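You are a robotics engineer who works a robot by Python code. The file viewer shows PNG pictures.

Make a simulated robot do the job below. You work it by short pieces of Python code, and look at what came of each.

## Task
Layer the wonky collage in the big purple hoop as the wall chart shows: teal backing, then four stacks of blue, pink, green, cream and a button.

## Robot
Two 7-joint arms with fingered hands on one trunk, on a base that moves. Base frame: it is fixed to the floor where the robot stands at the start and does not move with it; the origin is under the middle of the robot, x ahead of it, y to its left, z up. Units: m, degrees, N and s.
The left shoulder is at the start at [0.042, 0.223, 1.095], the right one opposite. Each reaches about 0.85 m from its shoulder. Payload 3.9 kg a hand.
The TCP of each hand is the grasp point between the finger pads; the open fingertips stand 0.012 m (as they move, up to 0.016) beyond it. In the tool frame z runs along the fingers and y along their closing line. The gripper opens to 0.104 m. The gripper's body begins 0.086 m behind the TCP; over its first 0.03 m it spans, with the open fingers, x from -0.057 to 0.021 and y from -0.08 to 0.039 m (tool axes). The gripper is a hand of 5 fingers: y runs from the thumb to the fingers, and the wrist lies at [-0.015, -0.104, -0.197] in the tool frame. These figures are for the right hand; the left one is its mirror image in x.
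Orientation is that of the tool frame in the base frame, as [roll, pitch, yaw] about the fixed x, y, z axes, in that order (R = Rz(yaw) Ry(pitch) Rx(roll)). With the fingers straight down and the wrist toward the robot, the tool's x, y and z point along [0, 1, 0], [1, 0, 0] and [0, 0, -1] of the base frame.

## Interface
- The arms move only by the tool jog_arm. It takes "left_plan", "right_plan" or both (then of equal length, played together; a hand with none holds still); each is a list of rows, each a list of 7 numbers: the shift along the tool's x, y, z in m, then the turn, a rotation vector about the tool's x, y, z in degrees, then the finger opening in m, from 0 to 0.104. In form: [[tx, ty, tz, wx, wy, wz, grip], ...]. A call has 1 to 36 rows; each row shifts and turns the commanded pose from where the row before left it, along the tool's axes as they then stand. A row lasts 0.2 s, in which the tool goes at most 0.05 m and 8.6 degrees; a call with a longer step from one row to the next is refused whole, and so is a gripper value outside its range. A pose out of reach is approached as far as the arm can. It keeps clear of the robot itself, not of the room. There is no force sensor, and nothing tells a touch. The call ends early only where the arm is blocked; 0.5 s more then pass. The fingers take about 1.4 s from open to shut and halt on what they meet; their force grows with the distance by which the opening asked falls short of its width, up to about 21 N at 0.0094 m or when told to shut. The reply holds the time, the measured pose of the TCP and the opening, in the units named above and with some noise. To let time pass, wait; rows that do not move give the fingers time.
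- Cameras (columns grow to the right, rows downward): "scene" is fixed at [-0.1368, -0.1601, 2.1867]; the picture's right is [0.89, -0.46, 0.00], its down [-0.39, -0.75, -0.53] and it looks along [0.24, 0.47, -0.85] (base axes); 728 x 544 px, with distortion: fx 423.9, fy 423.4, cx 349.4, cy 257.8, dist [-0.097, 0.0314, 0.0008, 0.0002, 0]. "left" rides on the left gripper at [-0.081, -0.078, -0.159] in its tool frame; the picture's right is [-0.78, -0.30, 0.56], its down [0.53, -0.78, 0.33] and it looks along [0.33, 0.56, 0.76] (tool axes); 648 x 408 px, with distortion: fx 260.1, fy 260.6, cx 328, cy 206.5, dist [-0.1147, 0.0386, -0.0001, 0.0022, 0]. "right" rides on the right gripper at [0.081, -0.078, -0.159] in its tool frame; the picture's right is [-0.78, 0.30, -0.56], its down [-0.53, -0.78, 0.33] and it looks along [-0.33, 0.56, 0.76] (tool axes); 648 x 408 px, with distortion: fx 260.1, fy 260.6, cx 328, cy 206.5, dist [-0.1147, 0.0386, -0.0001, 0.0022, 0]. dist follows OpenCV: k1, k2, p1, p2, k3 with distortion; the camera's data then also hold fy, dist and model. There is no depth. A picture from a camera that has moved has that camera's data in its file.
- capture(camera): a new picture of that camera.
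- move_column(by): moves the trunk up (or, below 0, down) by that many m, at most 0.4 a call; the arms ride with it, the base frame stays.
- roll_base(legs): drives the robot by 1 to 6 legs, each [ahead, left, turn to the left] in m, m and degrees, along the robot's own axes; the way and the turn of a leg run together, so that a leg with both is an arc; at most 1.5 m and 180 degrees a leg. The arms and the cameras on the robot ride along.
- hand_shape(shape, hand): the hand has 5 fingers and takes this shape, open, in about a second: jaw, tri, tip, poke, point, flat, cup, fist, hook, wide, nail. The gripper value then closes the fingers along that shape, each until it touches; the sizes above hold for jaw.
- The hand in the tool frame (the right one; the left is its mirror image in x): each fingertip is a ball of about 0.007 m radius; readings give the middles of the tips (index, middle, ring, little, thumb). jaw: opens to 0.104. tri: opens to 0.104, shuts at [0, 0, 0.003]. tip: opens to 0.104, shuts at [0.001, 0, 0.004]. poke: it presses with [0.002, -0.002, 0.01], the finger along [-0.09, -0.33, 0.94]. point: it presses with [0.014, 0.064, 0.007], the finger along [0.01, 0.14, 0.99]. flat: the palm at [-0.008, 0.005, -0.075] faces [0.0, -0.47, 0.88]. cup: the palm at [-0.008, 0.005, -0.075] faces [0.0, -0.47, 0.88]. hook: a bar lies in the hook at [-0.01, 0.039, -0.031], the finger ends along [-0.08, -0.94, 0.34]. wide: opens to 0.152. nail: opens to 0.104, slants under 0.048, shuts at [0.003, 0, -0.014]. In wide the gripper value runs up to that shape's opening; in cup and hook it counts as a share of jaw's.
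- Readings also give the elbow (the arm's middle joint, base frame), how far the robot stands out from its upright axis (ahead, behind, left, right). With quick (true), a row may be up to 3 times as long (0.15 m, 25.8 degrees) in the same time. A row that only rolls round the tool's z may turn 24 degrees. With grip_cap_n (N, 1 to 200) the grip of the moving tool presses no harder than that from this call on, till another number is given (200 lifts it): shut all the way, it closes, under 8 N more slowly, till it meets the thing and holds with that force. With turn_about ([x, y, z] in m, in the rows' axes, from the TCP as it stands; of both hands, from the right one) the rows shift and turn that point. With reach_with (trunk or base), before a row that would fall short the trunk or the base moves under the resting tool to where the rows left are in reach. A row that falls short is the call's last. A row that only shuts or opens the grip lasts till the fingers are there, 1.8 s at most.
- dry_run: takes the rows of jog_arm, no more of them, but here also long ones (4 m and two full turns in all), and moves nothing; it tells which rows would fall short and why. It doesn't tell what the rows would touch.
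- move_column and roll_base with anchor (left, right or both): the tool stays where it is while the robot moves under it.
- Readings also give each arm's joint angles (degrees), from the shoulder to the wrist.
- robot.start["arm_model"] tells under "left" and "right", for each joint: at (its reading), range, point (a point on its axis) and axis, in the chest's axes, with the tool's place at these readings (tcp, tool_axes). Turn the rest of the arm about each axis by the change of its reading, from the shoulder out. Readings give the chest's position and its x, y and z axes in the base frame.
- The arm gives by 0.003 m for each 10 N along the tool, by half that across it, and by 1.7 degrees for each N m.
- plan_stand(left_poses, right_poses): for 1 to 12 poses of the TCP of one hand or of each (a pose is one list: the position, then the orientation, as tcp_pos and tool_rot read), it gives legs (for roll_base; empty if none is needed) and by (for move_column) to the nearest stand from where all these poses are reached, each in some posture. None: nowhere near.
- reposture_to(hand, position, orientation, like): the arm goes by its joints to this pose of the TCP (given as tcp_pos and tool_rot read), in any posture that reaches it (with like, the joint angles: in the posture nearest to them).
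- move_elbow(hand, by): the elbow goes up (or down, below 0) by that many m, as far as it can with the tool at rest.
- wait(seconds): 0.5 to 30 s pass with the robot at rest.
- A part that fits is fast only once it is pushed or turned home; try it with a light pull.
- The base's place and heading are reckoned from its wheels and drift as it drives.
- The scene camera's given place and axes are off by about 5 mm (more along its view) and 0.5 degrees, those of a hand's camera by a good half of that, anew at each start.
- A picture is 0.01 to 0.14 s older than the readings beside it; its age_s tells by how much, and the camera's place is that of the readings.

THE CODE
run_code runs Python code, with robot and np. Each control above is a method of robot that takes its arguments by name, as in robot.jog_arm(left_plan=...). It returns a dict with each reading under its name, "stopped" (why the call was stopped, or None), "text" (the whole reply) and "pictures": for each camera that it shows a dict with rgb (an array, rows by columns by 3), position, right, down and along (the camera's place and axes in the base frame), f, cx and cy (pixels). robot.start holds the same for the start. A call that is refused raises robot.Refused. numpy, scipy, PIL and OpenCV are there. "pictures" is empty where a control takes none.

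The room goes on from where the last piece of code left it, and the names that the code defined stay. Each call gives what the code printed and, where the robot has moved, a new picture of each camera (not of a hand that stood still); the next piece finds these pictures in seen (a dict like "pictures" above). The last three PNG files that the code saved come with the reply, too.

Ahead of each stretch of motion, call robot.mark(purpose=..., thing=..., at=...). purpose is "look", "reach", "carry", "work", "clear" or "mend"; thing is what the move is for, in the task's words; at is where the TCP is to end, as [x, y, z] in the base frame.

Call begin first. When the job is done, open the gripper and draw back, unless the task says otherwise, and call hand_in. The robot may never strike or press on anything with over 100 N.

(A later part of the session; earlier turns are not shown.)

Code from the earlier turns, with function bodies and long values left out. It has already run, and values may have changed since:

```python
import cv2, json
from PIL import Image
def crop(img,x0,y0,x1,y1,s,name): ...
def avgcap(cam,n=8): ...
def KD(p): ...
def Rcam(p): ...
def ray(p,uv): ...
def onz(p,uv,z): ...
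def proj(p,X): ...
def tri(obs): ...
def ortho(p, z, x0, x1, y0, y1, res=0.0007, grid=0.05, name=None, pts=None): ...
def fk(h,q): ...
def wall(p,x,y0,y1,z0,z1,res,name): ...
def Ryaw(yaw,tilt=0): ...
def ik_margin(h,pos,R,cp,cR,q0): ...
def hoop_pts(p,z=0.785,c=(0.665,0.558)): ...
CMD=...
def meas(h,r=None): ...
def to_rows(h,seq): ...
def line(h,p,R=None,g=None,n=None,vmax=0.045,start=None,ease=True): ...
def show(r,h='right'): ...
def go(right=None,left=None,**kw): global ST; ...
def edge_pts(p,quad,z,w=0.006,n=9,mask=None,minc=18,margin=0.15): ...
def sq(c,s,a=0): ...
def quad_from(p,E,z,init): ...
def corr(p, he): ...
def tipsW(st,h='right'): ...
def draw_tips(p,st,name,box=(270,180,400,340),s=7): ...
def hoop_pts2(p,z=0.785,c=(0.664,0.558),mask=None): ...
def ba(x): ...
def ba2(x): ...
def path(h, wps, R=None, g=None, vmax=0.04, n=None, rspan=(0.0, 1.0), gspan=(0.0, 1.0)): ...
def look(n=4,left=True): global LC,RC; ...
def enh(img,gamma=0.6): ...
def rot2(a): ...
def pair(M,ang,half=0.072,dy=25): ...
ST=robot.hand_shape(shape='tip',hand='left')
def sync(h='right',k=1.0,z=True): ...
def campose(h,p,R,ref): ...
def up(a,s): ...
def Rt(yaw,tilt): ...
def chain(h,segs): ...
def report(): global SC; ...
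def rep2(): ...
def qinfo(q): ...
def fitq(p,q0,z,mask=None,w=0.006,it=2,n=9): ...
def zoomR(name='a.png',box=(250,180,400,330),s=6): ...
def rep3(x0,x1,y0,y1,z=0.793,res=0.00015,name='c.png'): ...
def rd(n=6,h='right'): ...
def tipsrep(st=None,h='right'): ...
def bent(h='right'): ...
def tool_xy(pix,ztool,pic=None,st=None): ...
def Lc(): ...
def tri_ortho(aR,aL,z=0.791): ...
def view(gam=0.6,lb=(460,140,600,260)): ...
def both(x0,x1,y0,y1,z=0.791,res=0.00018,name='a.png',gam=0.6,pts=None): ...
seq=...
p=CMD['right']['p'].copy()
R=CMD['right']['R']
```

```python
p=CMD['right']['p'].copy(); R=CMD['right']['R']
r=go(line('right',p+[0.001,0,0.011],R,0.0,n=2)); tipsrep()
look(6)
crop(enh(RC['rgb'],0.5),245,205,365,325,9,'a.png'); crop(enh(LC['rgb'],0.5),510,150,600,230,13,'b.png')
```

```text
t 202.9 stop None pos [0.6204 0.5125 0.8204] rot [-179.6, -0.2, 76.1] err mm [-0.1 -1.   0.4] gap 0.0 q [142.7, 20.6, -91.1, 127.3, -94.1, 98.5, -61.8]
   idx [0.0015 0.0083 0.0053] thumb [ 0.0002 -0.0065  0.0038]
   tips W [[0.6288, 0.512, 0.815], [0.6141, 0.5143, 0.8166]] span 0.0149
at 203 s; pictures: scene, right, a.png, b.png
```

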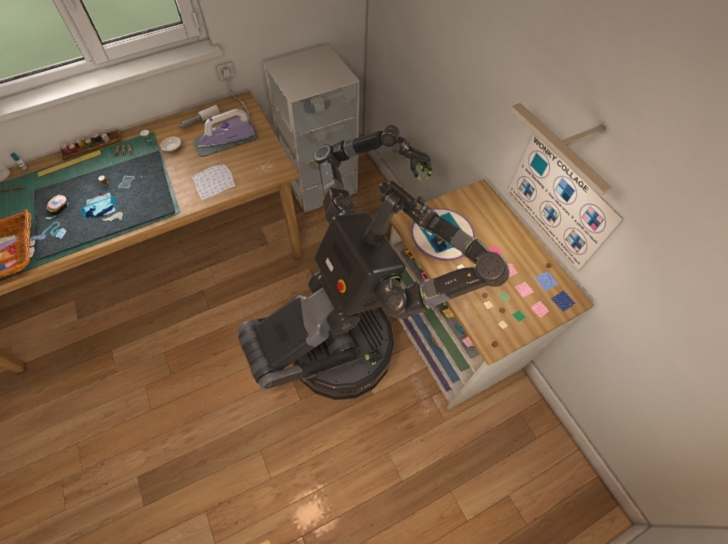

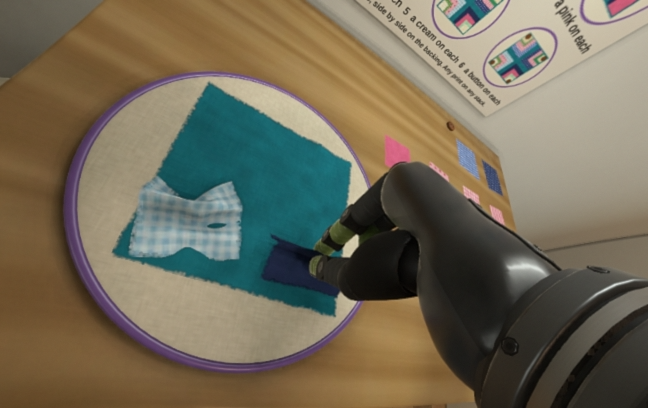

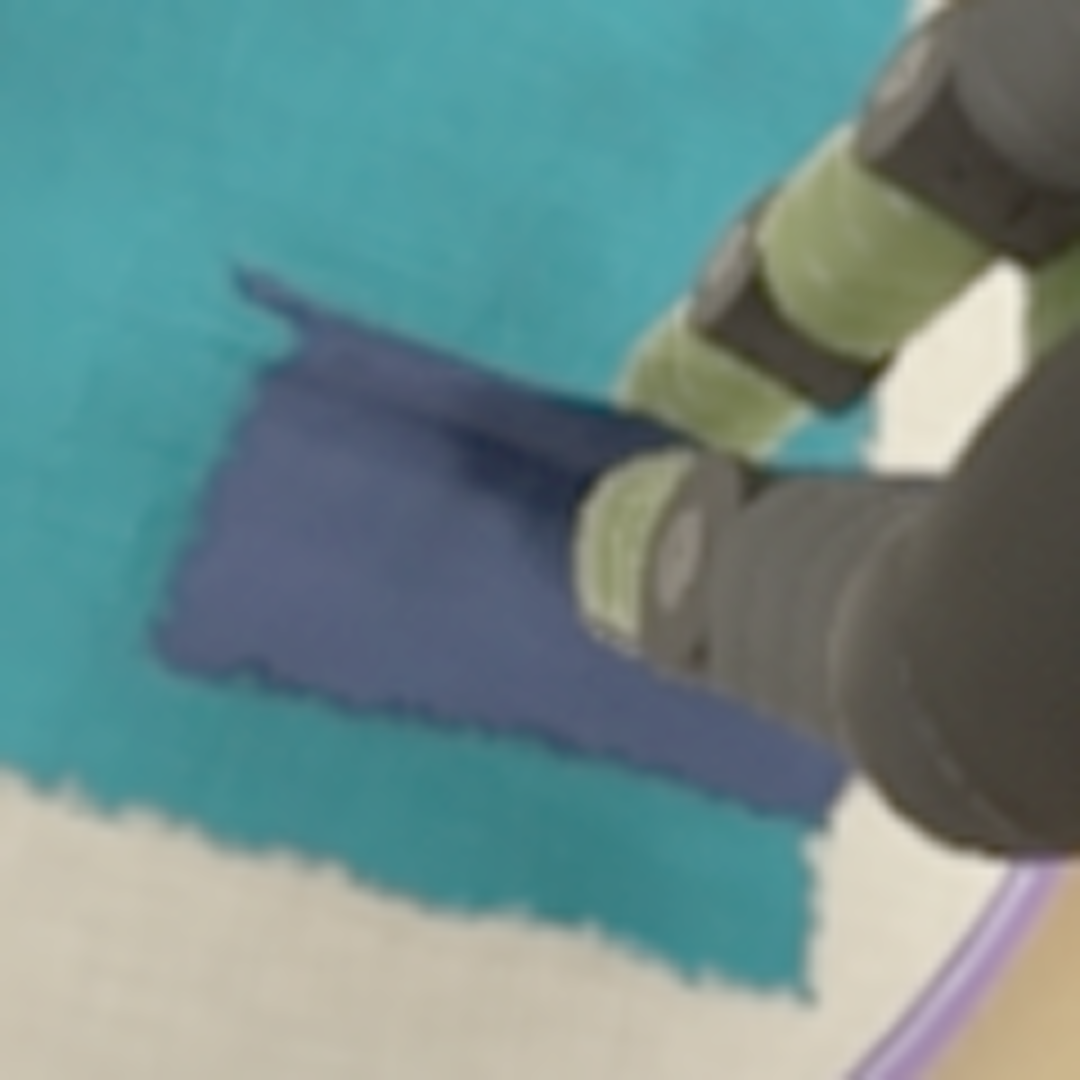

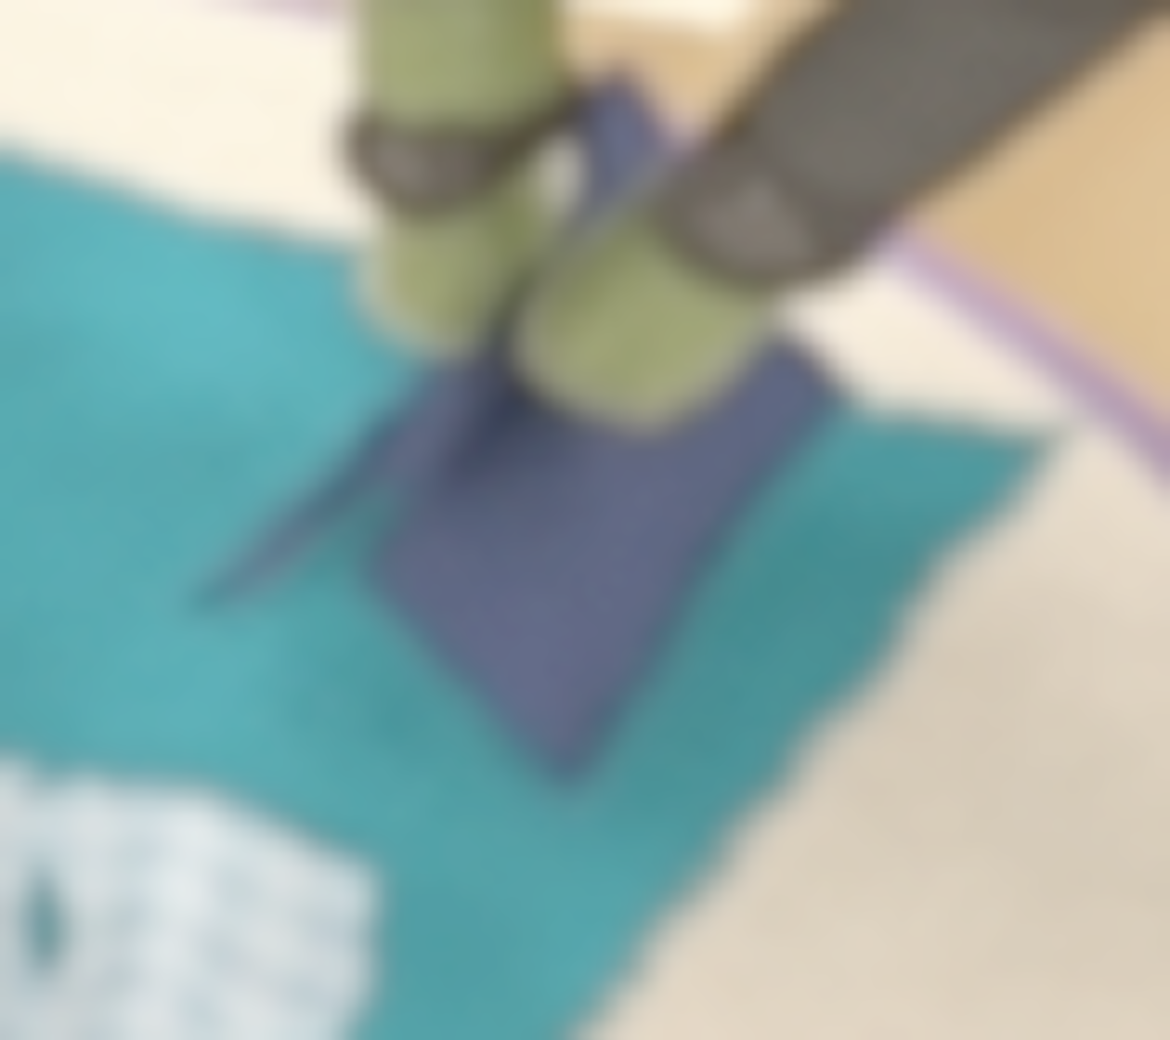

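```python
look(12); HIST=[('navy_lifted',RC,LC,ST)]
both(0.57,0.77,0.46,0.66,res=0.00022,name='a.png',gam=0.6)
def stretch(img,box,s,ch=1,lo=2,hi=98,mask=None):
    c=img[box[1]:box[3],box[0]:box[2]].astype(np.float32); g=c[...,1]+c[...,2]
    m=(c[...,1]>c[...,0]*1.5)&(c[...,2]>c[...,0]*1.5)&(c[...,1]>0.75*c[...,2])
    a,b=np.percentile(g[m],[lo,hi]); o=np.clip((g-a)/(b-a),0,1)*255
    o=np.where(m[...,None],o[...,None].repeat(3,2),c*0.6).astype(np.uint8)
    return cv2.resize(o,None,fx=s,fy=s,interpolation=cv2.INTER_CUBIC)
Image.fromarray(stretch(RC['rgb'],(100,70,370,330),4)).save('b.png'); Image.fromarray(stretch(LC['rgb'],(395,135,605,280),6)).save('c.png')
```

```text
at 203 s; pictures: a.png, b.png, c.png
```

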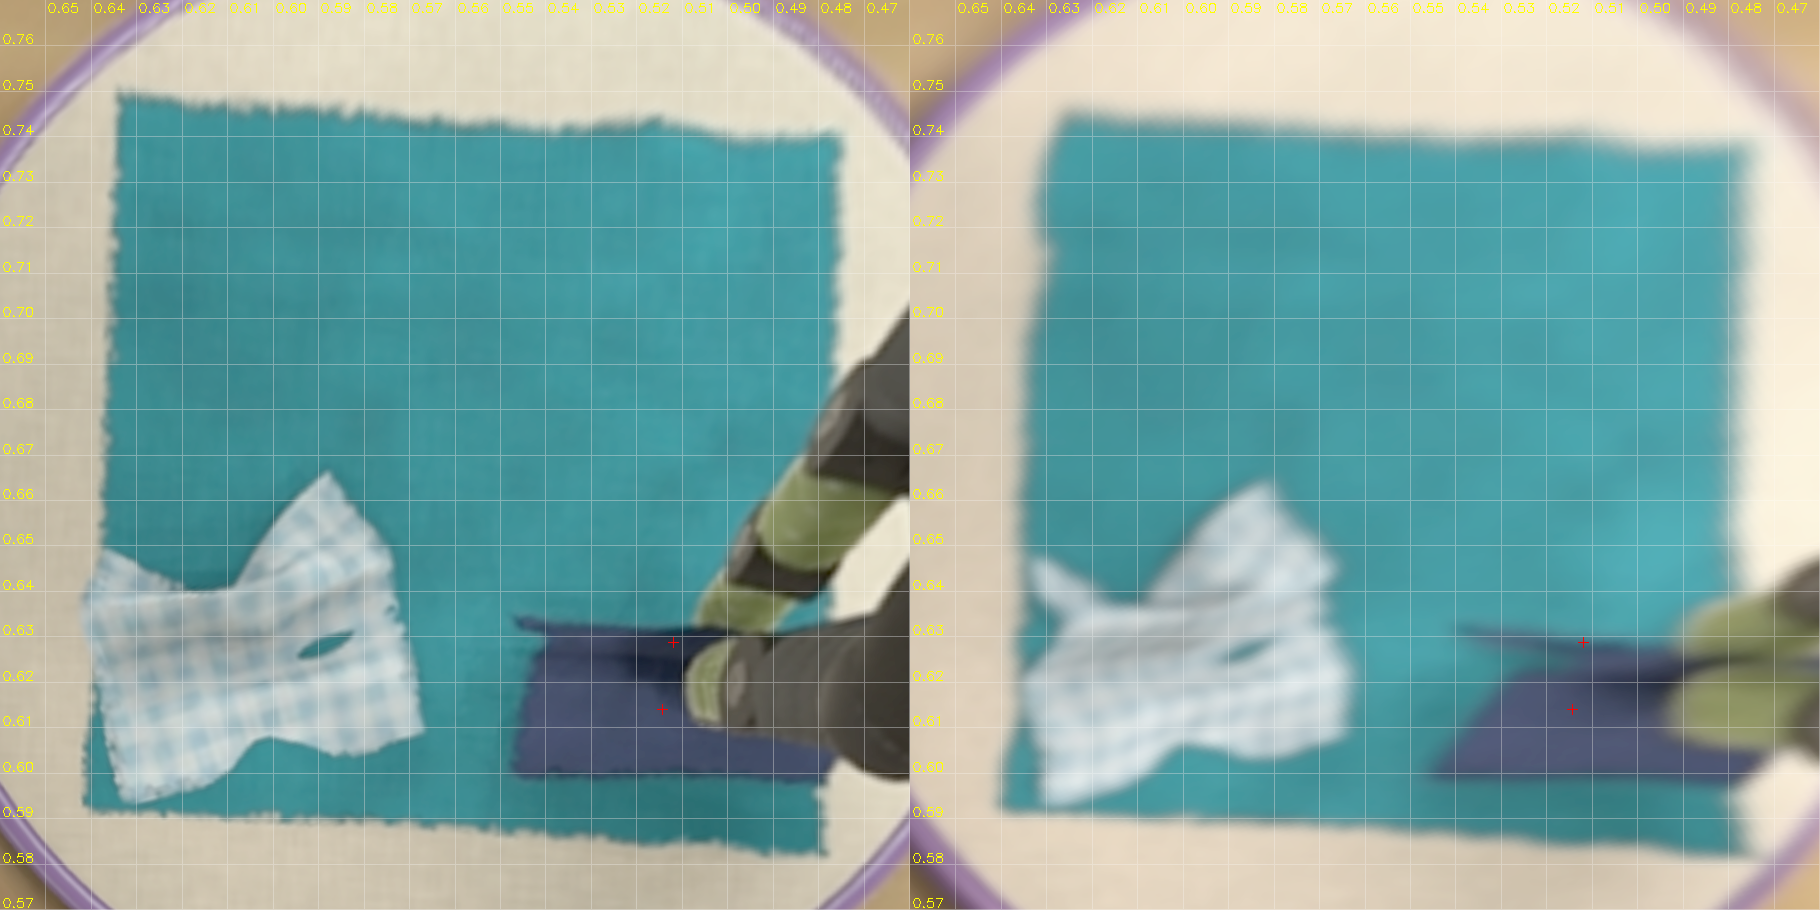

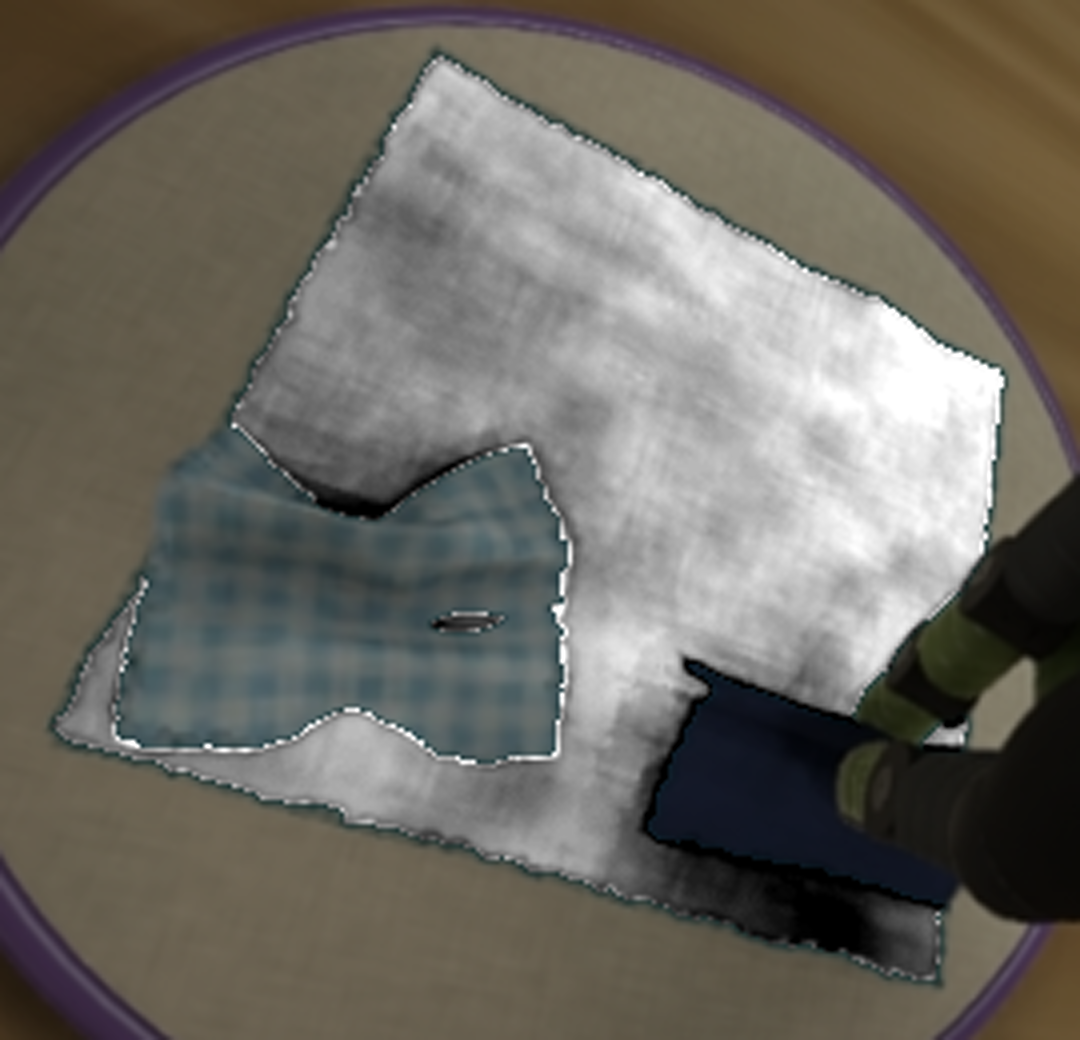

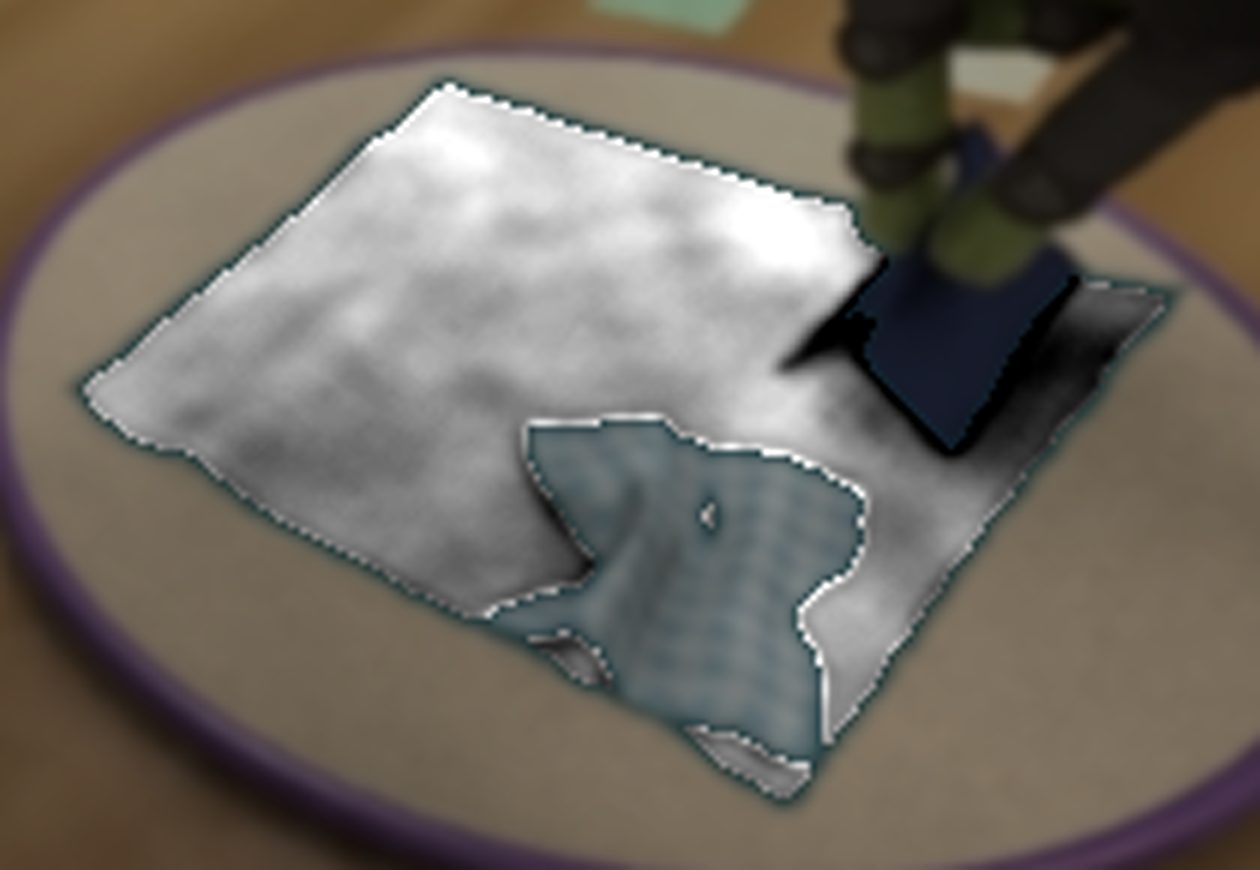

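```python
sync('right')
robot.mark(purpose='carry',thing='navy blue square',at=[0.624,0.514,0.84])
R=Rt(75,0.5)
r=go(line('right',[0.624,0.514,0.839],R,0.0,n=3)); tipsrep()
look(3); HIST.append(('navy_predrop',RC,LC,ST))
robot.mark(purpose='clear',thing='navy blue square',at=[0.624,0.514,0.84])
p=CMD['right']['p'].copy()
r=go([(p,R,0.04)],grip_cap_n=200); tipsrep()
view(); both(0.57,0.69,0.46,0.66,res=0.00021,name='b.png')
```

```text
t 204.0 stop None pos [0.6243 0.5153 0.8386] rot [-179.4, 0.0, 74.8] err mm [ 0.3  1.3 -0.4] gap 0.0 q [144.2, 20.2, -89.6, 124.5, -91.6, 100.1, -63.0]
   idx [0.0015 0.0083 0.0053] thumb [ 0.0002 -0.0065  0.0038]
   tips W [[0.6326, 0.5146, 0.8332], [0.618, 0.5172, 0.8349]] span 0.0149
t 205.7 stop None pos [0.6242 0.5153 0.8383] rot [-179.3, 0.0, 74.8] err mm [ 0.2  1.3 -0.7] gap 0.0419 q [144.2, 20.2, -89.6, 124.6, -91.6, 100.1, -63.0]
   idx [-0.0006  0.027   0.0041] thumb [ 0.0001 -0.0274  0.0028]
   tips W [[0.65, 0.5077, 0.8339], [0.5978, 0.5226, 0.8358]] span 0.0544
at 206 s; pictures: scene, right, a.png, b.png
```

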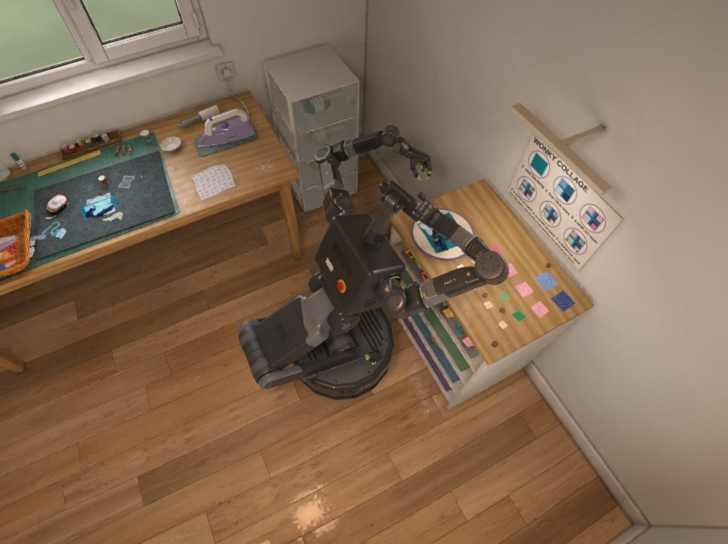

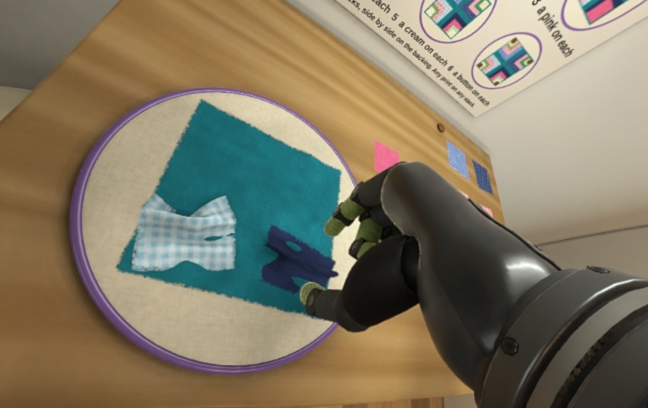

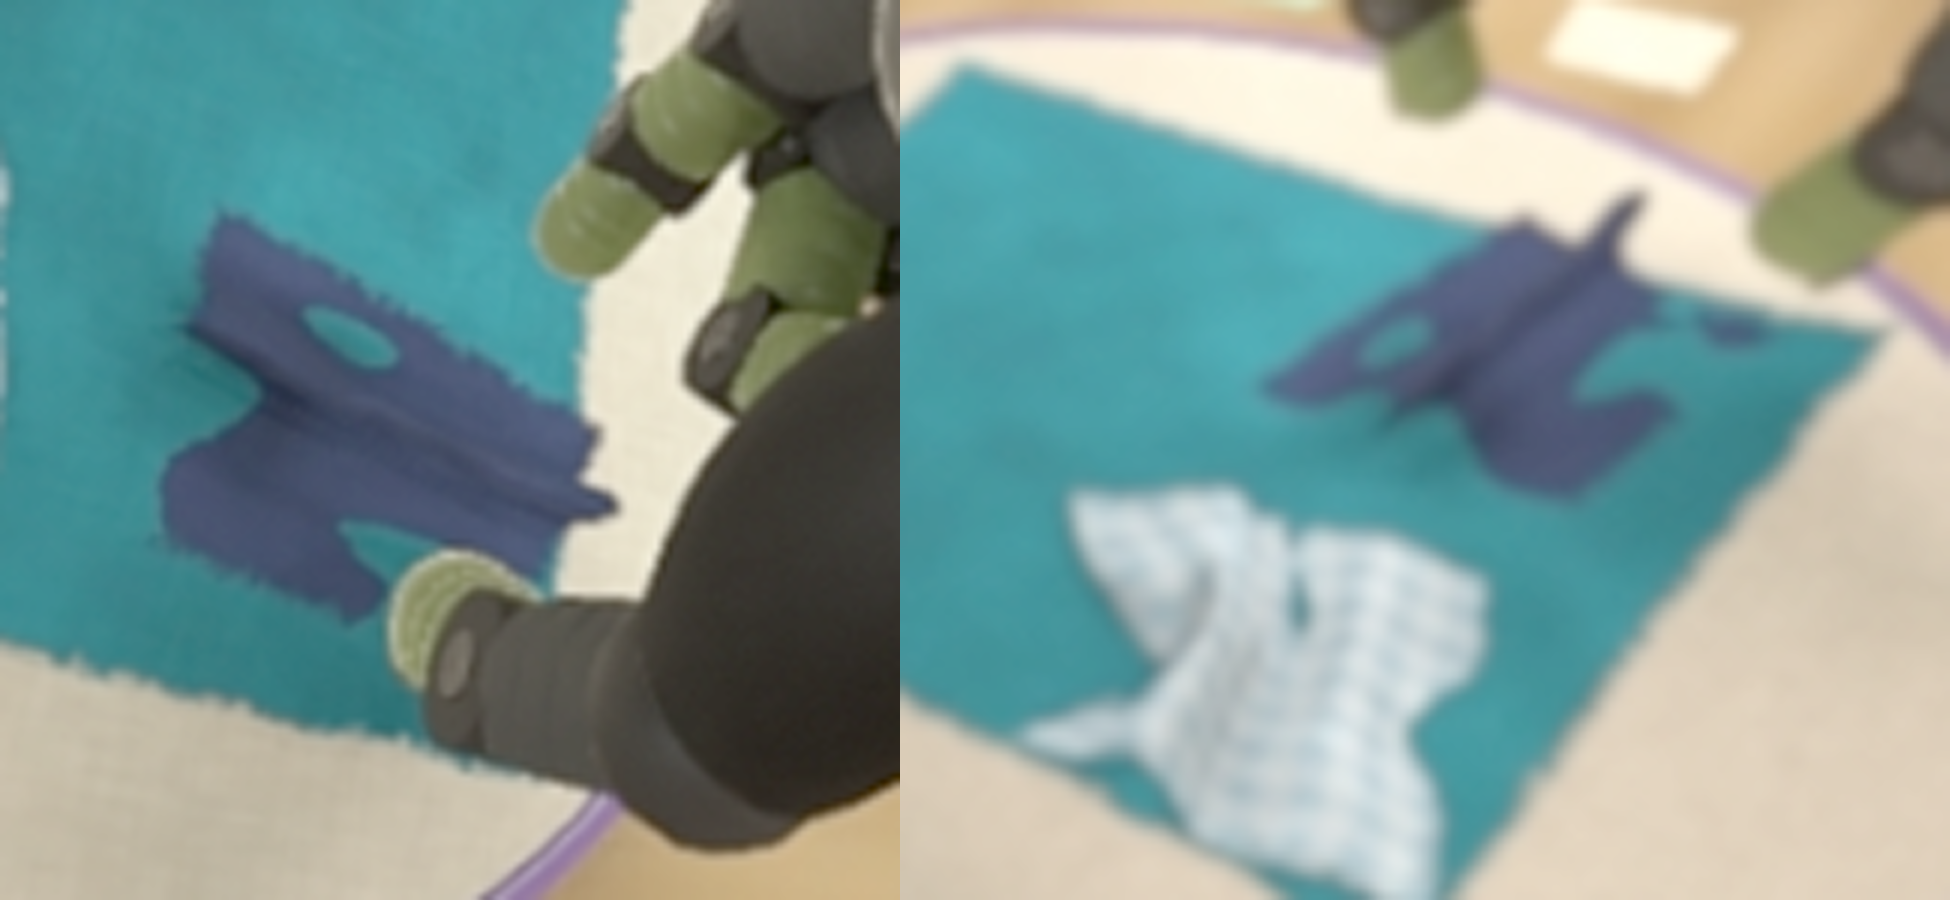

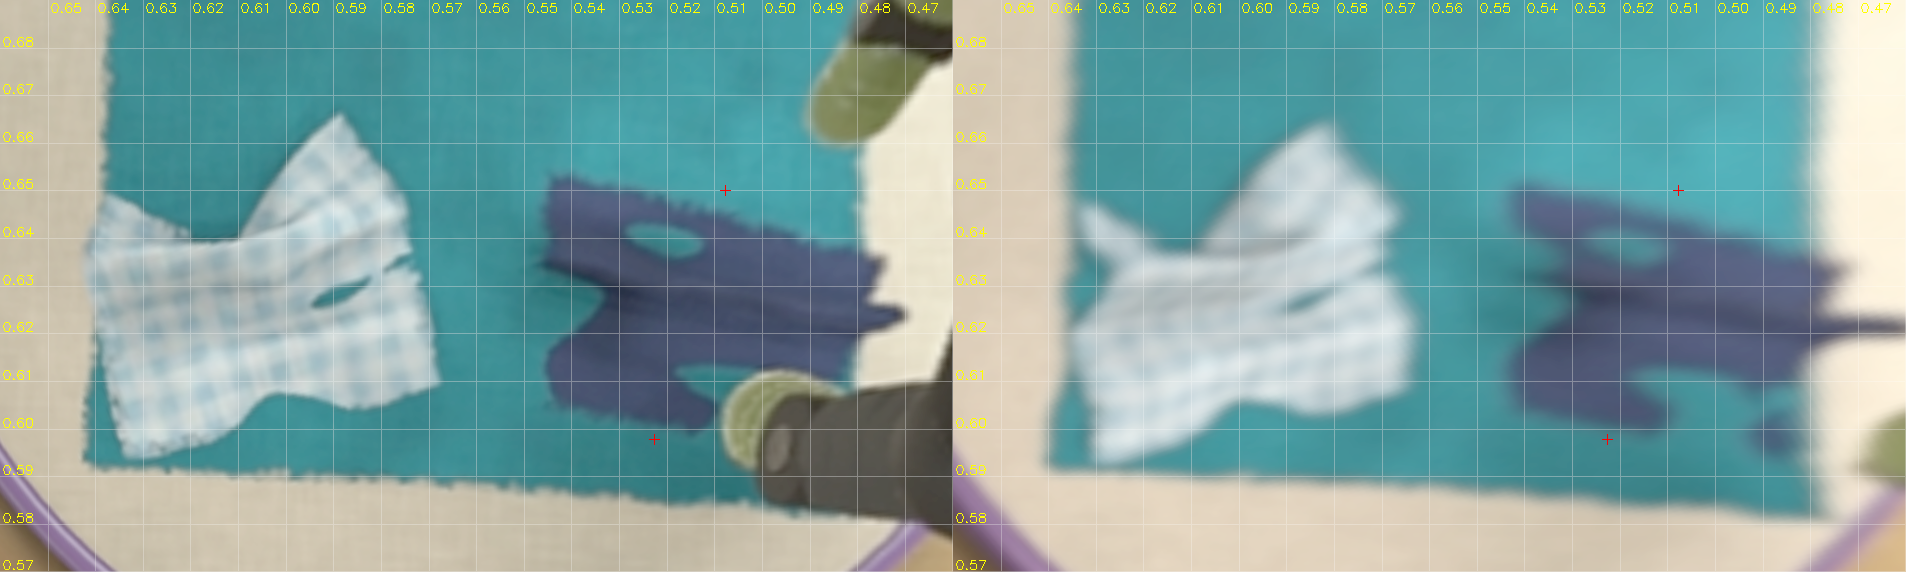

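```python
HIST.append(('navy_dropped',RC,LC,ST))
sync('right')
robot.mark(purpose='work',thing='navy blue square',at=[0.622,0.511,0.801])
R=Rt(87,0.3)
seq=line('right',[0.622,0.5105,0.8065],R,0.019,n=4)
seq=[(a,b,g) for (a,b,_),g in zip(seq,[0.03,0.019,0.019,0.019])]
r=go(seq); tipsrep()
view(); both(0.57,0.69,0.46,0.60,res=0.00015,name='b.png')
```

```text
t 207.0 stop None pos [0.6217 0.5099 0.8069] rot [-179.7, -0.3, 87.2] err mm [-0.3 -0.6  0.4] gap 0.0216 q [139.7, 25.1, -91.0, 131.2, -99.9, 93.4, -71.3]
   idx [0.0011 0.0131 0.0028] thumb [ 0.0007 -0.0166  0.0012]
   tips W [[0.6348, 0.5104, 0.804], [0.6051, 0.5114, 0.8058]] span 0.0297
at 207 s; pictures: scene, right, a.png, b.png
```

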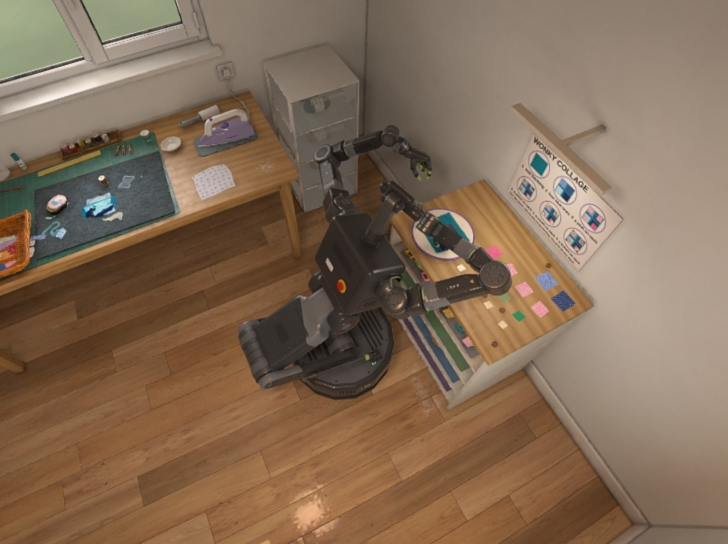

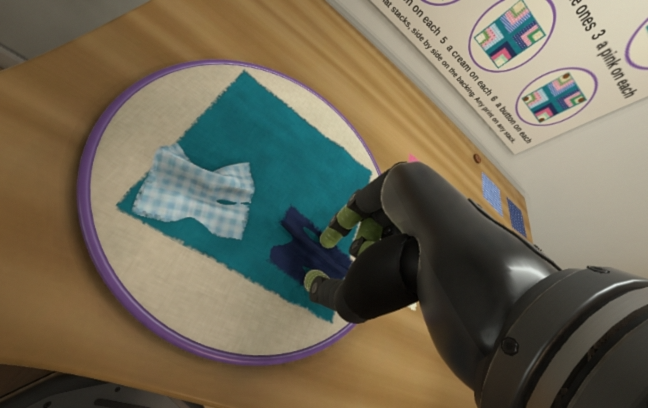

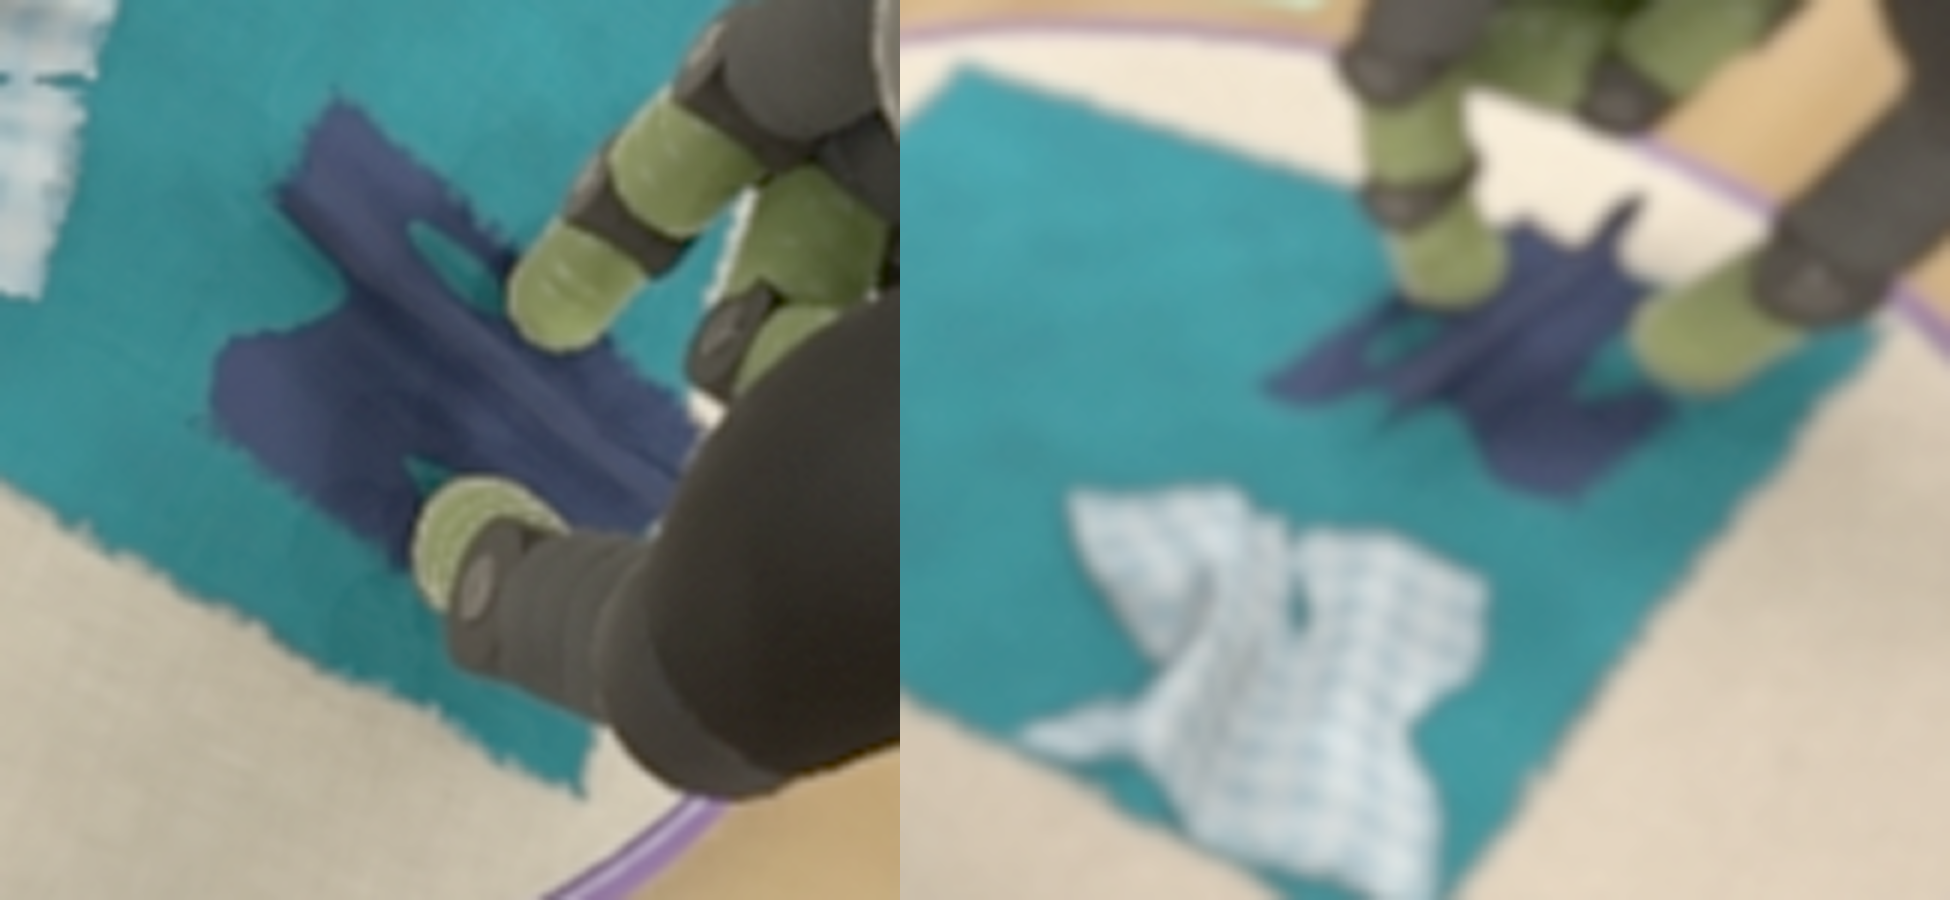

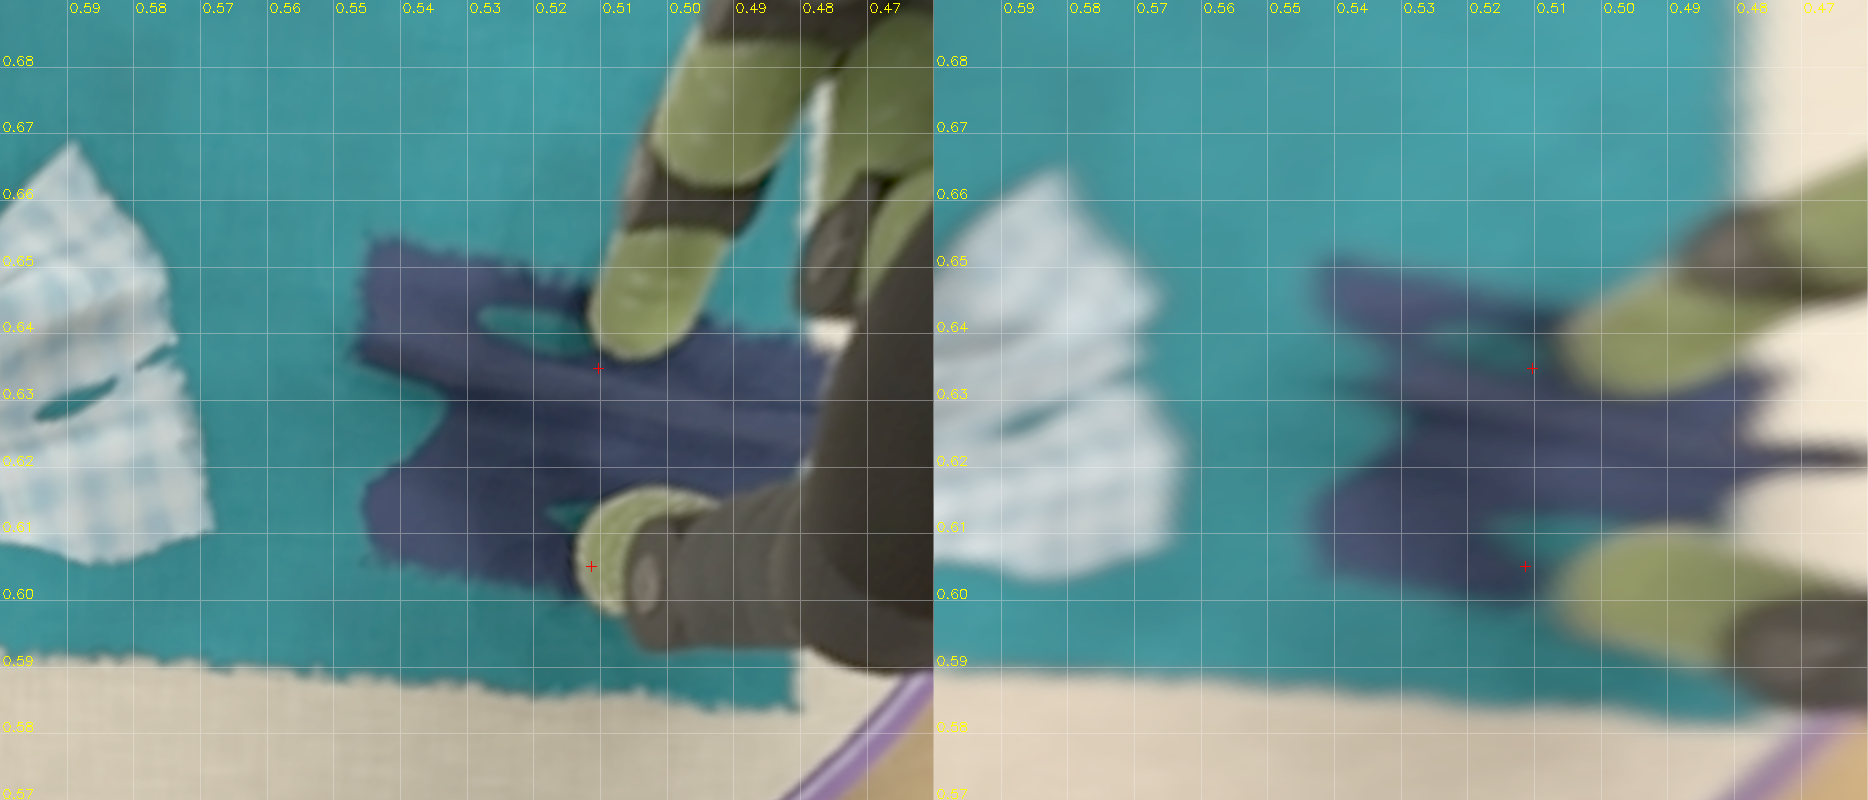

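```python
sync('right')
R=Rt(87,0.3); c=np.array([0.6228,0.5105]); zp=0.8005
def P3(c,z): return np.array([c[0],c[1],z])
seq=[(P3(c,0.8055),R,0.0225),(P3(c,0.803),R,0.0225),(P3(c,zp),R,0.0225),(P3(c,zp),R,0.0225)]
for i,g in enumerate([0.028,0.034,0.040,0.045,0.049]):
    seq.append((P3(c+np.array([-0.0005,0.003])*min(1,(i+1)/4),zp),R,g))
c2=c+[-0.0005,0.003]
seq+=[(P3(c2,0.806),R,0.0525),(P3(c2,0.818),R,0.056),(P3(c2,0.828),R,0.06)]
r=go(seq); tipsrep()
view(); both(0.57,0.69,0.46,0.66,res=0.00021,name='b.png')
```

```text
t 210.3 stop None pos [0.6221 0.5129 0.8288] rot [-179.4, 0.2, 87.0] err mm [-0.2 -0.6  0.8] gap 0.0609 q [141.5, 24.5, -88.5, 128.8, -96.3, 94.9, -73.6]
   idx [0.0001 0.0377 0.0042] thumb [ 0.0003 -0.0365  0.003 ]
   tips W [[0.6597, 0.511, 0.8242], [0.5856, 0.5151, 0.8262]] span 0.0742
at 210 s; pictures: scene, right, a.png, b.png
```

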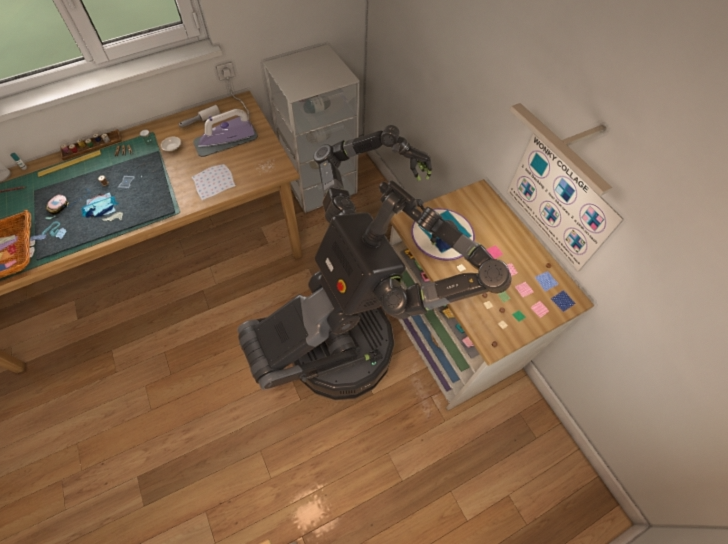

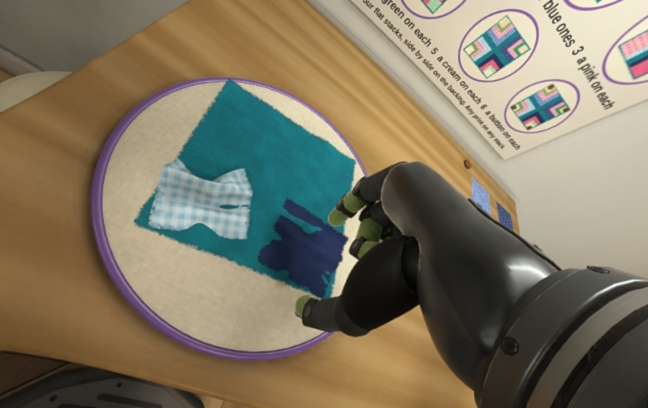

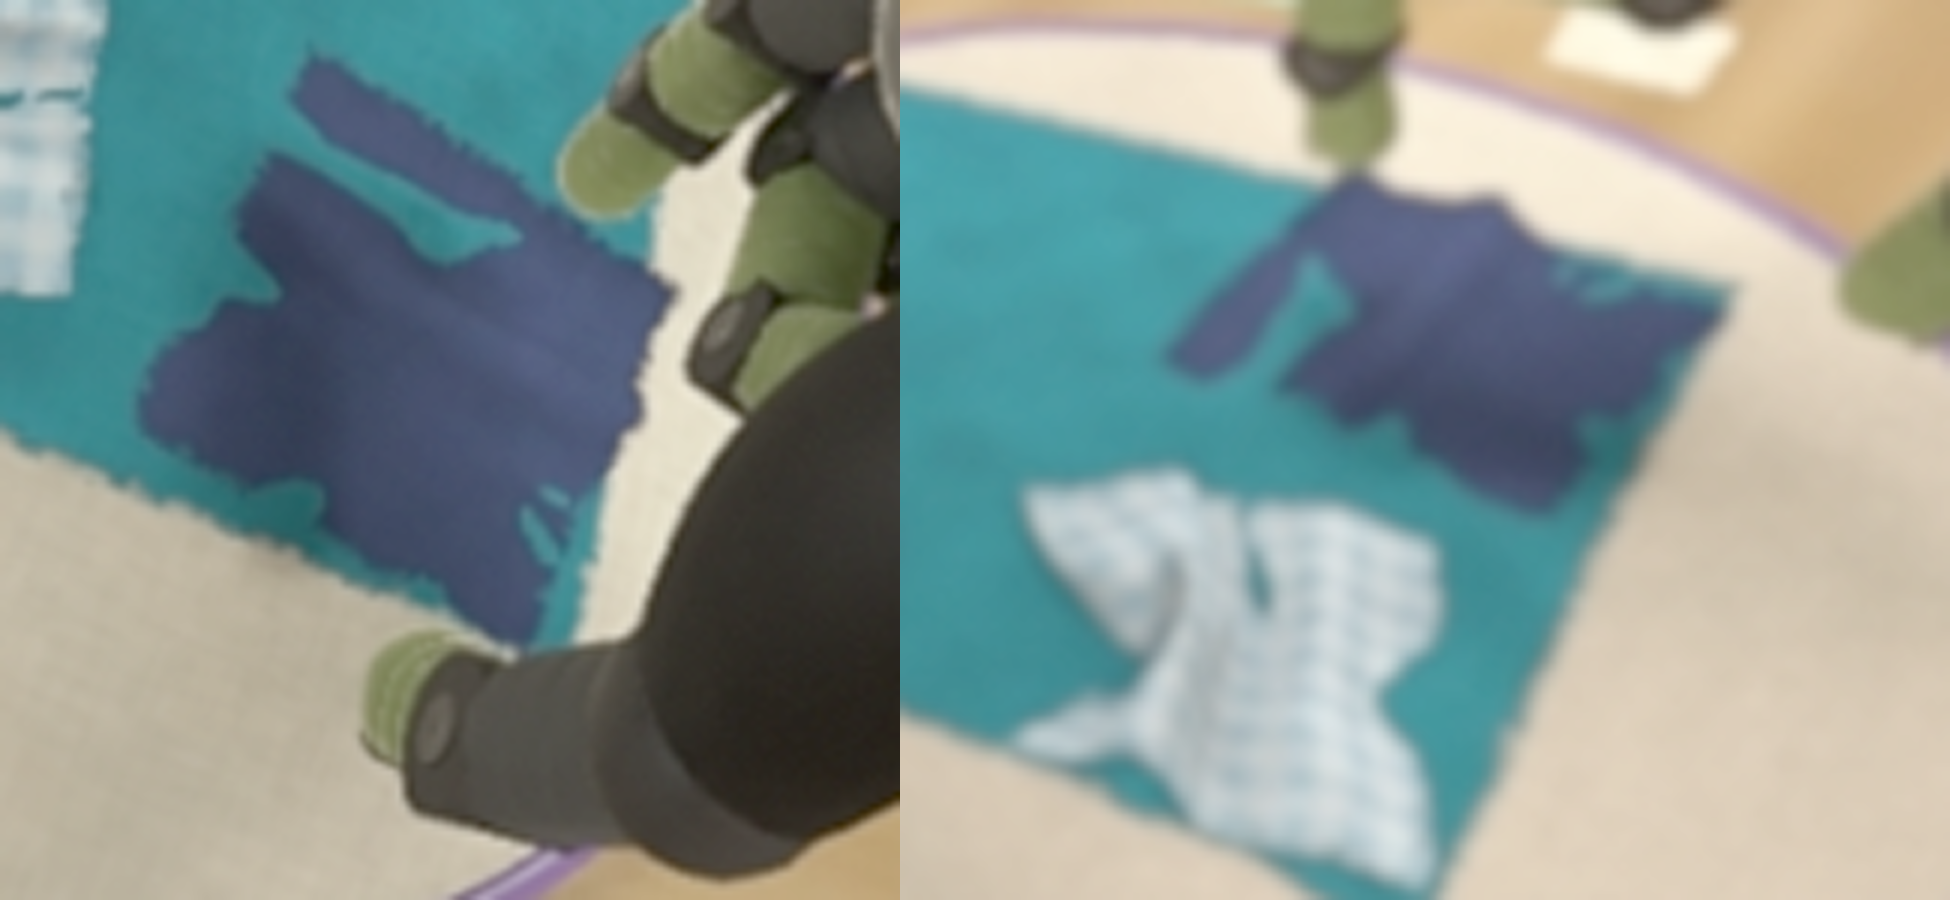

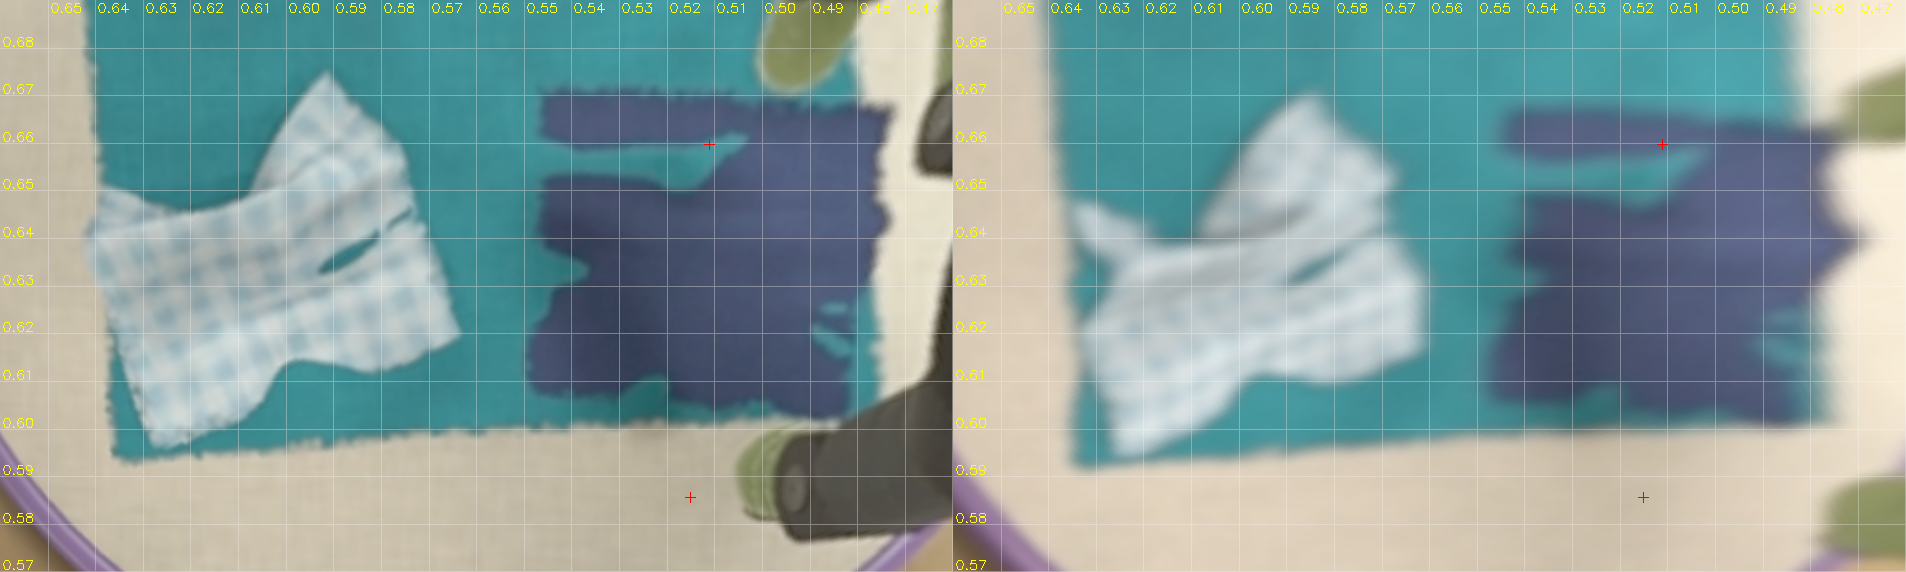

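```python
look(12); HIST.append(('navy_spread',RC,LC,ST))
both(0.54,0.80,0.43,0.69,res=0.00027,name='a.png',gam=0.6)
crop(enh(RC['rgb'],0.45),245,185,365,310,9,'b.png')
Image.fromarray(stretch(LC['rgb'],(385,135,605,280),6)).save('c.png')
```

```text
at 210 s; pictures: a.png, b.png, c.png
```

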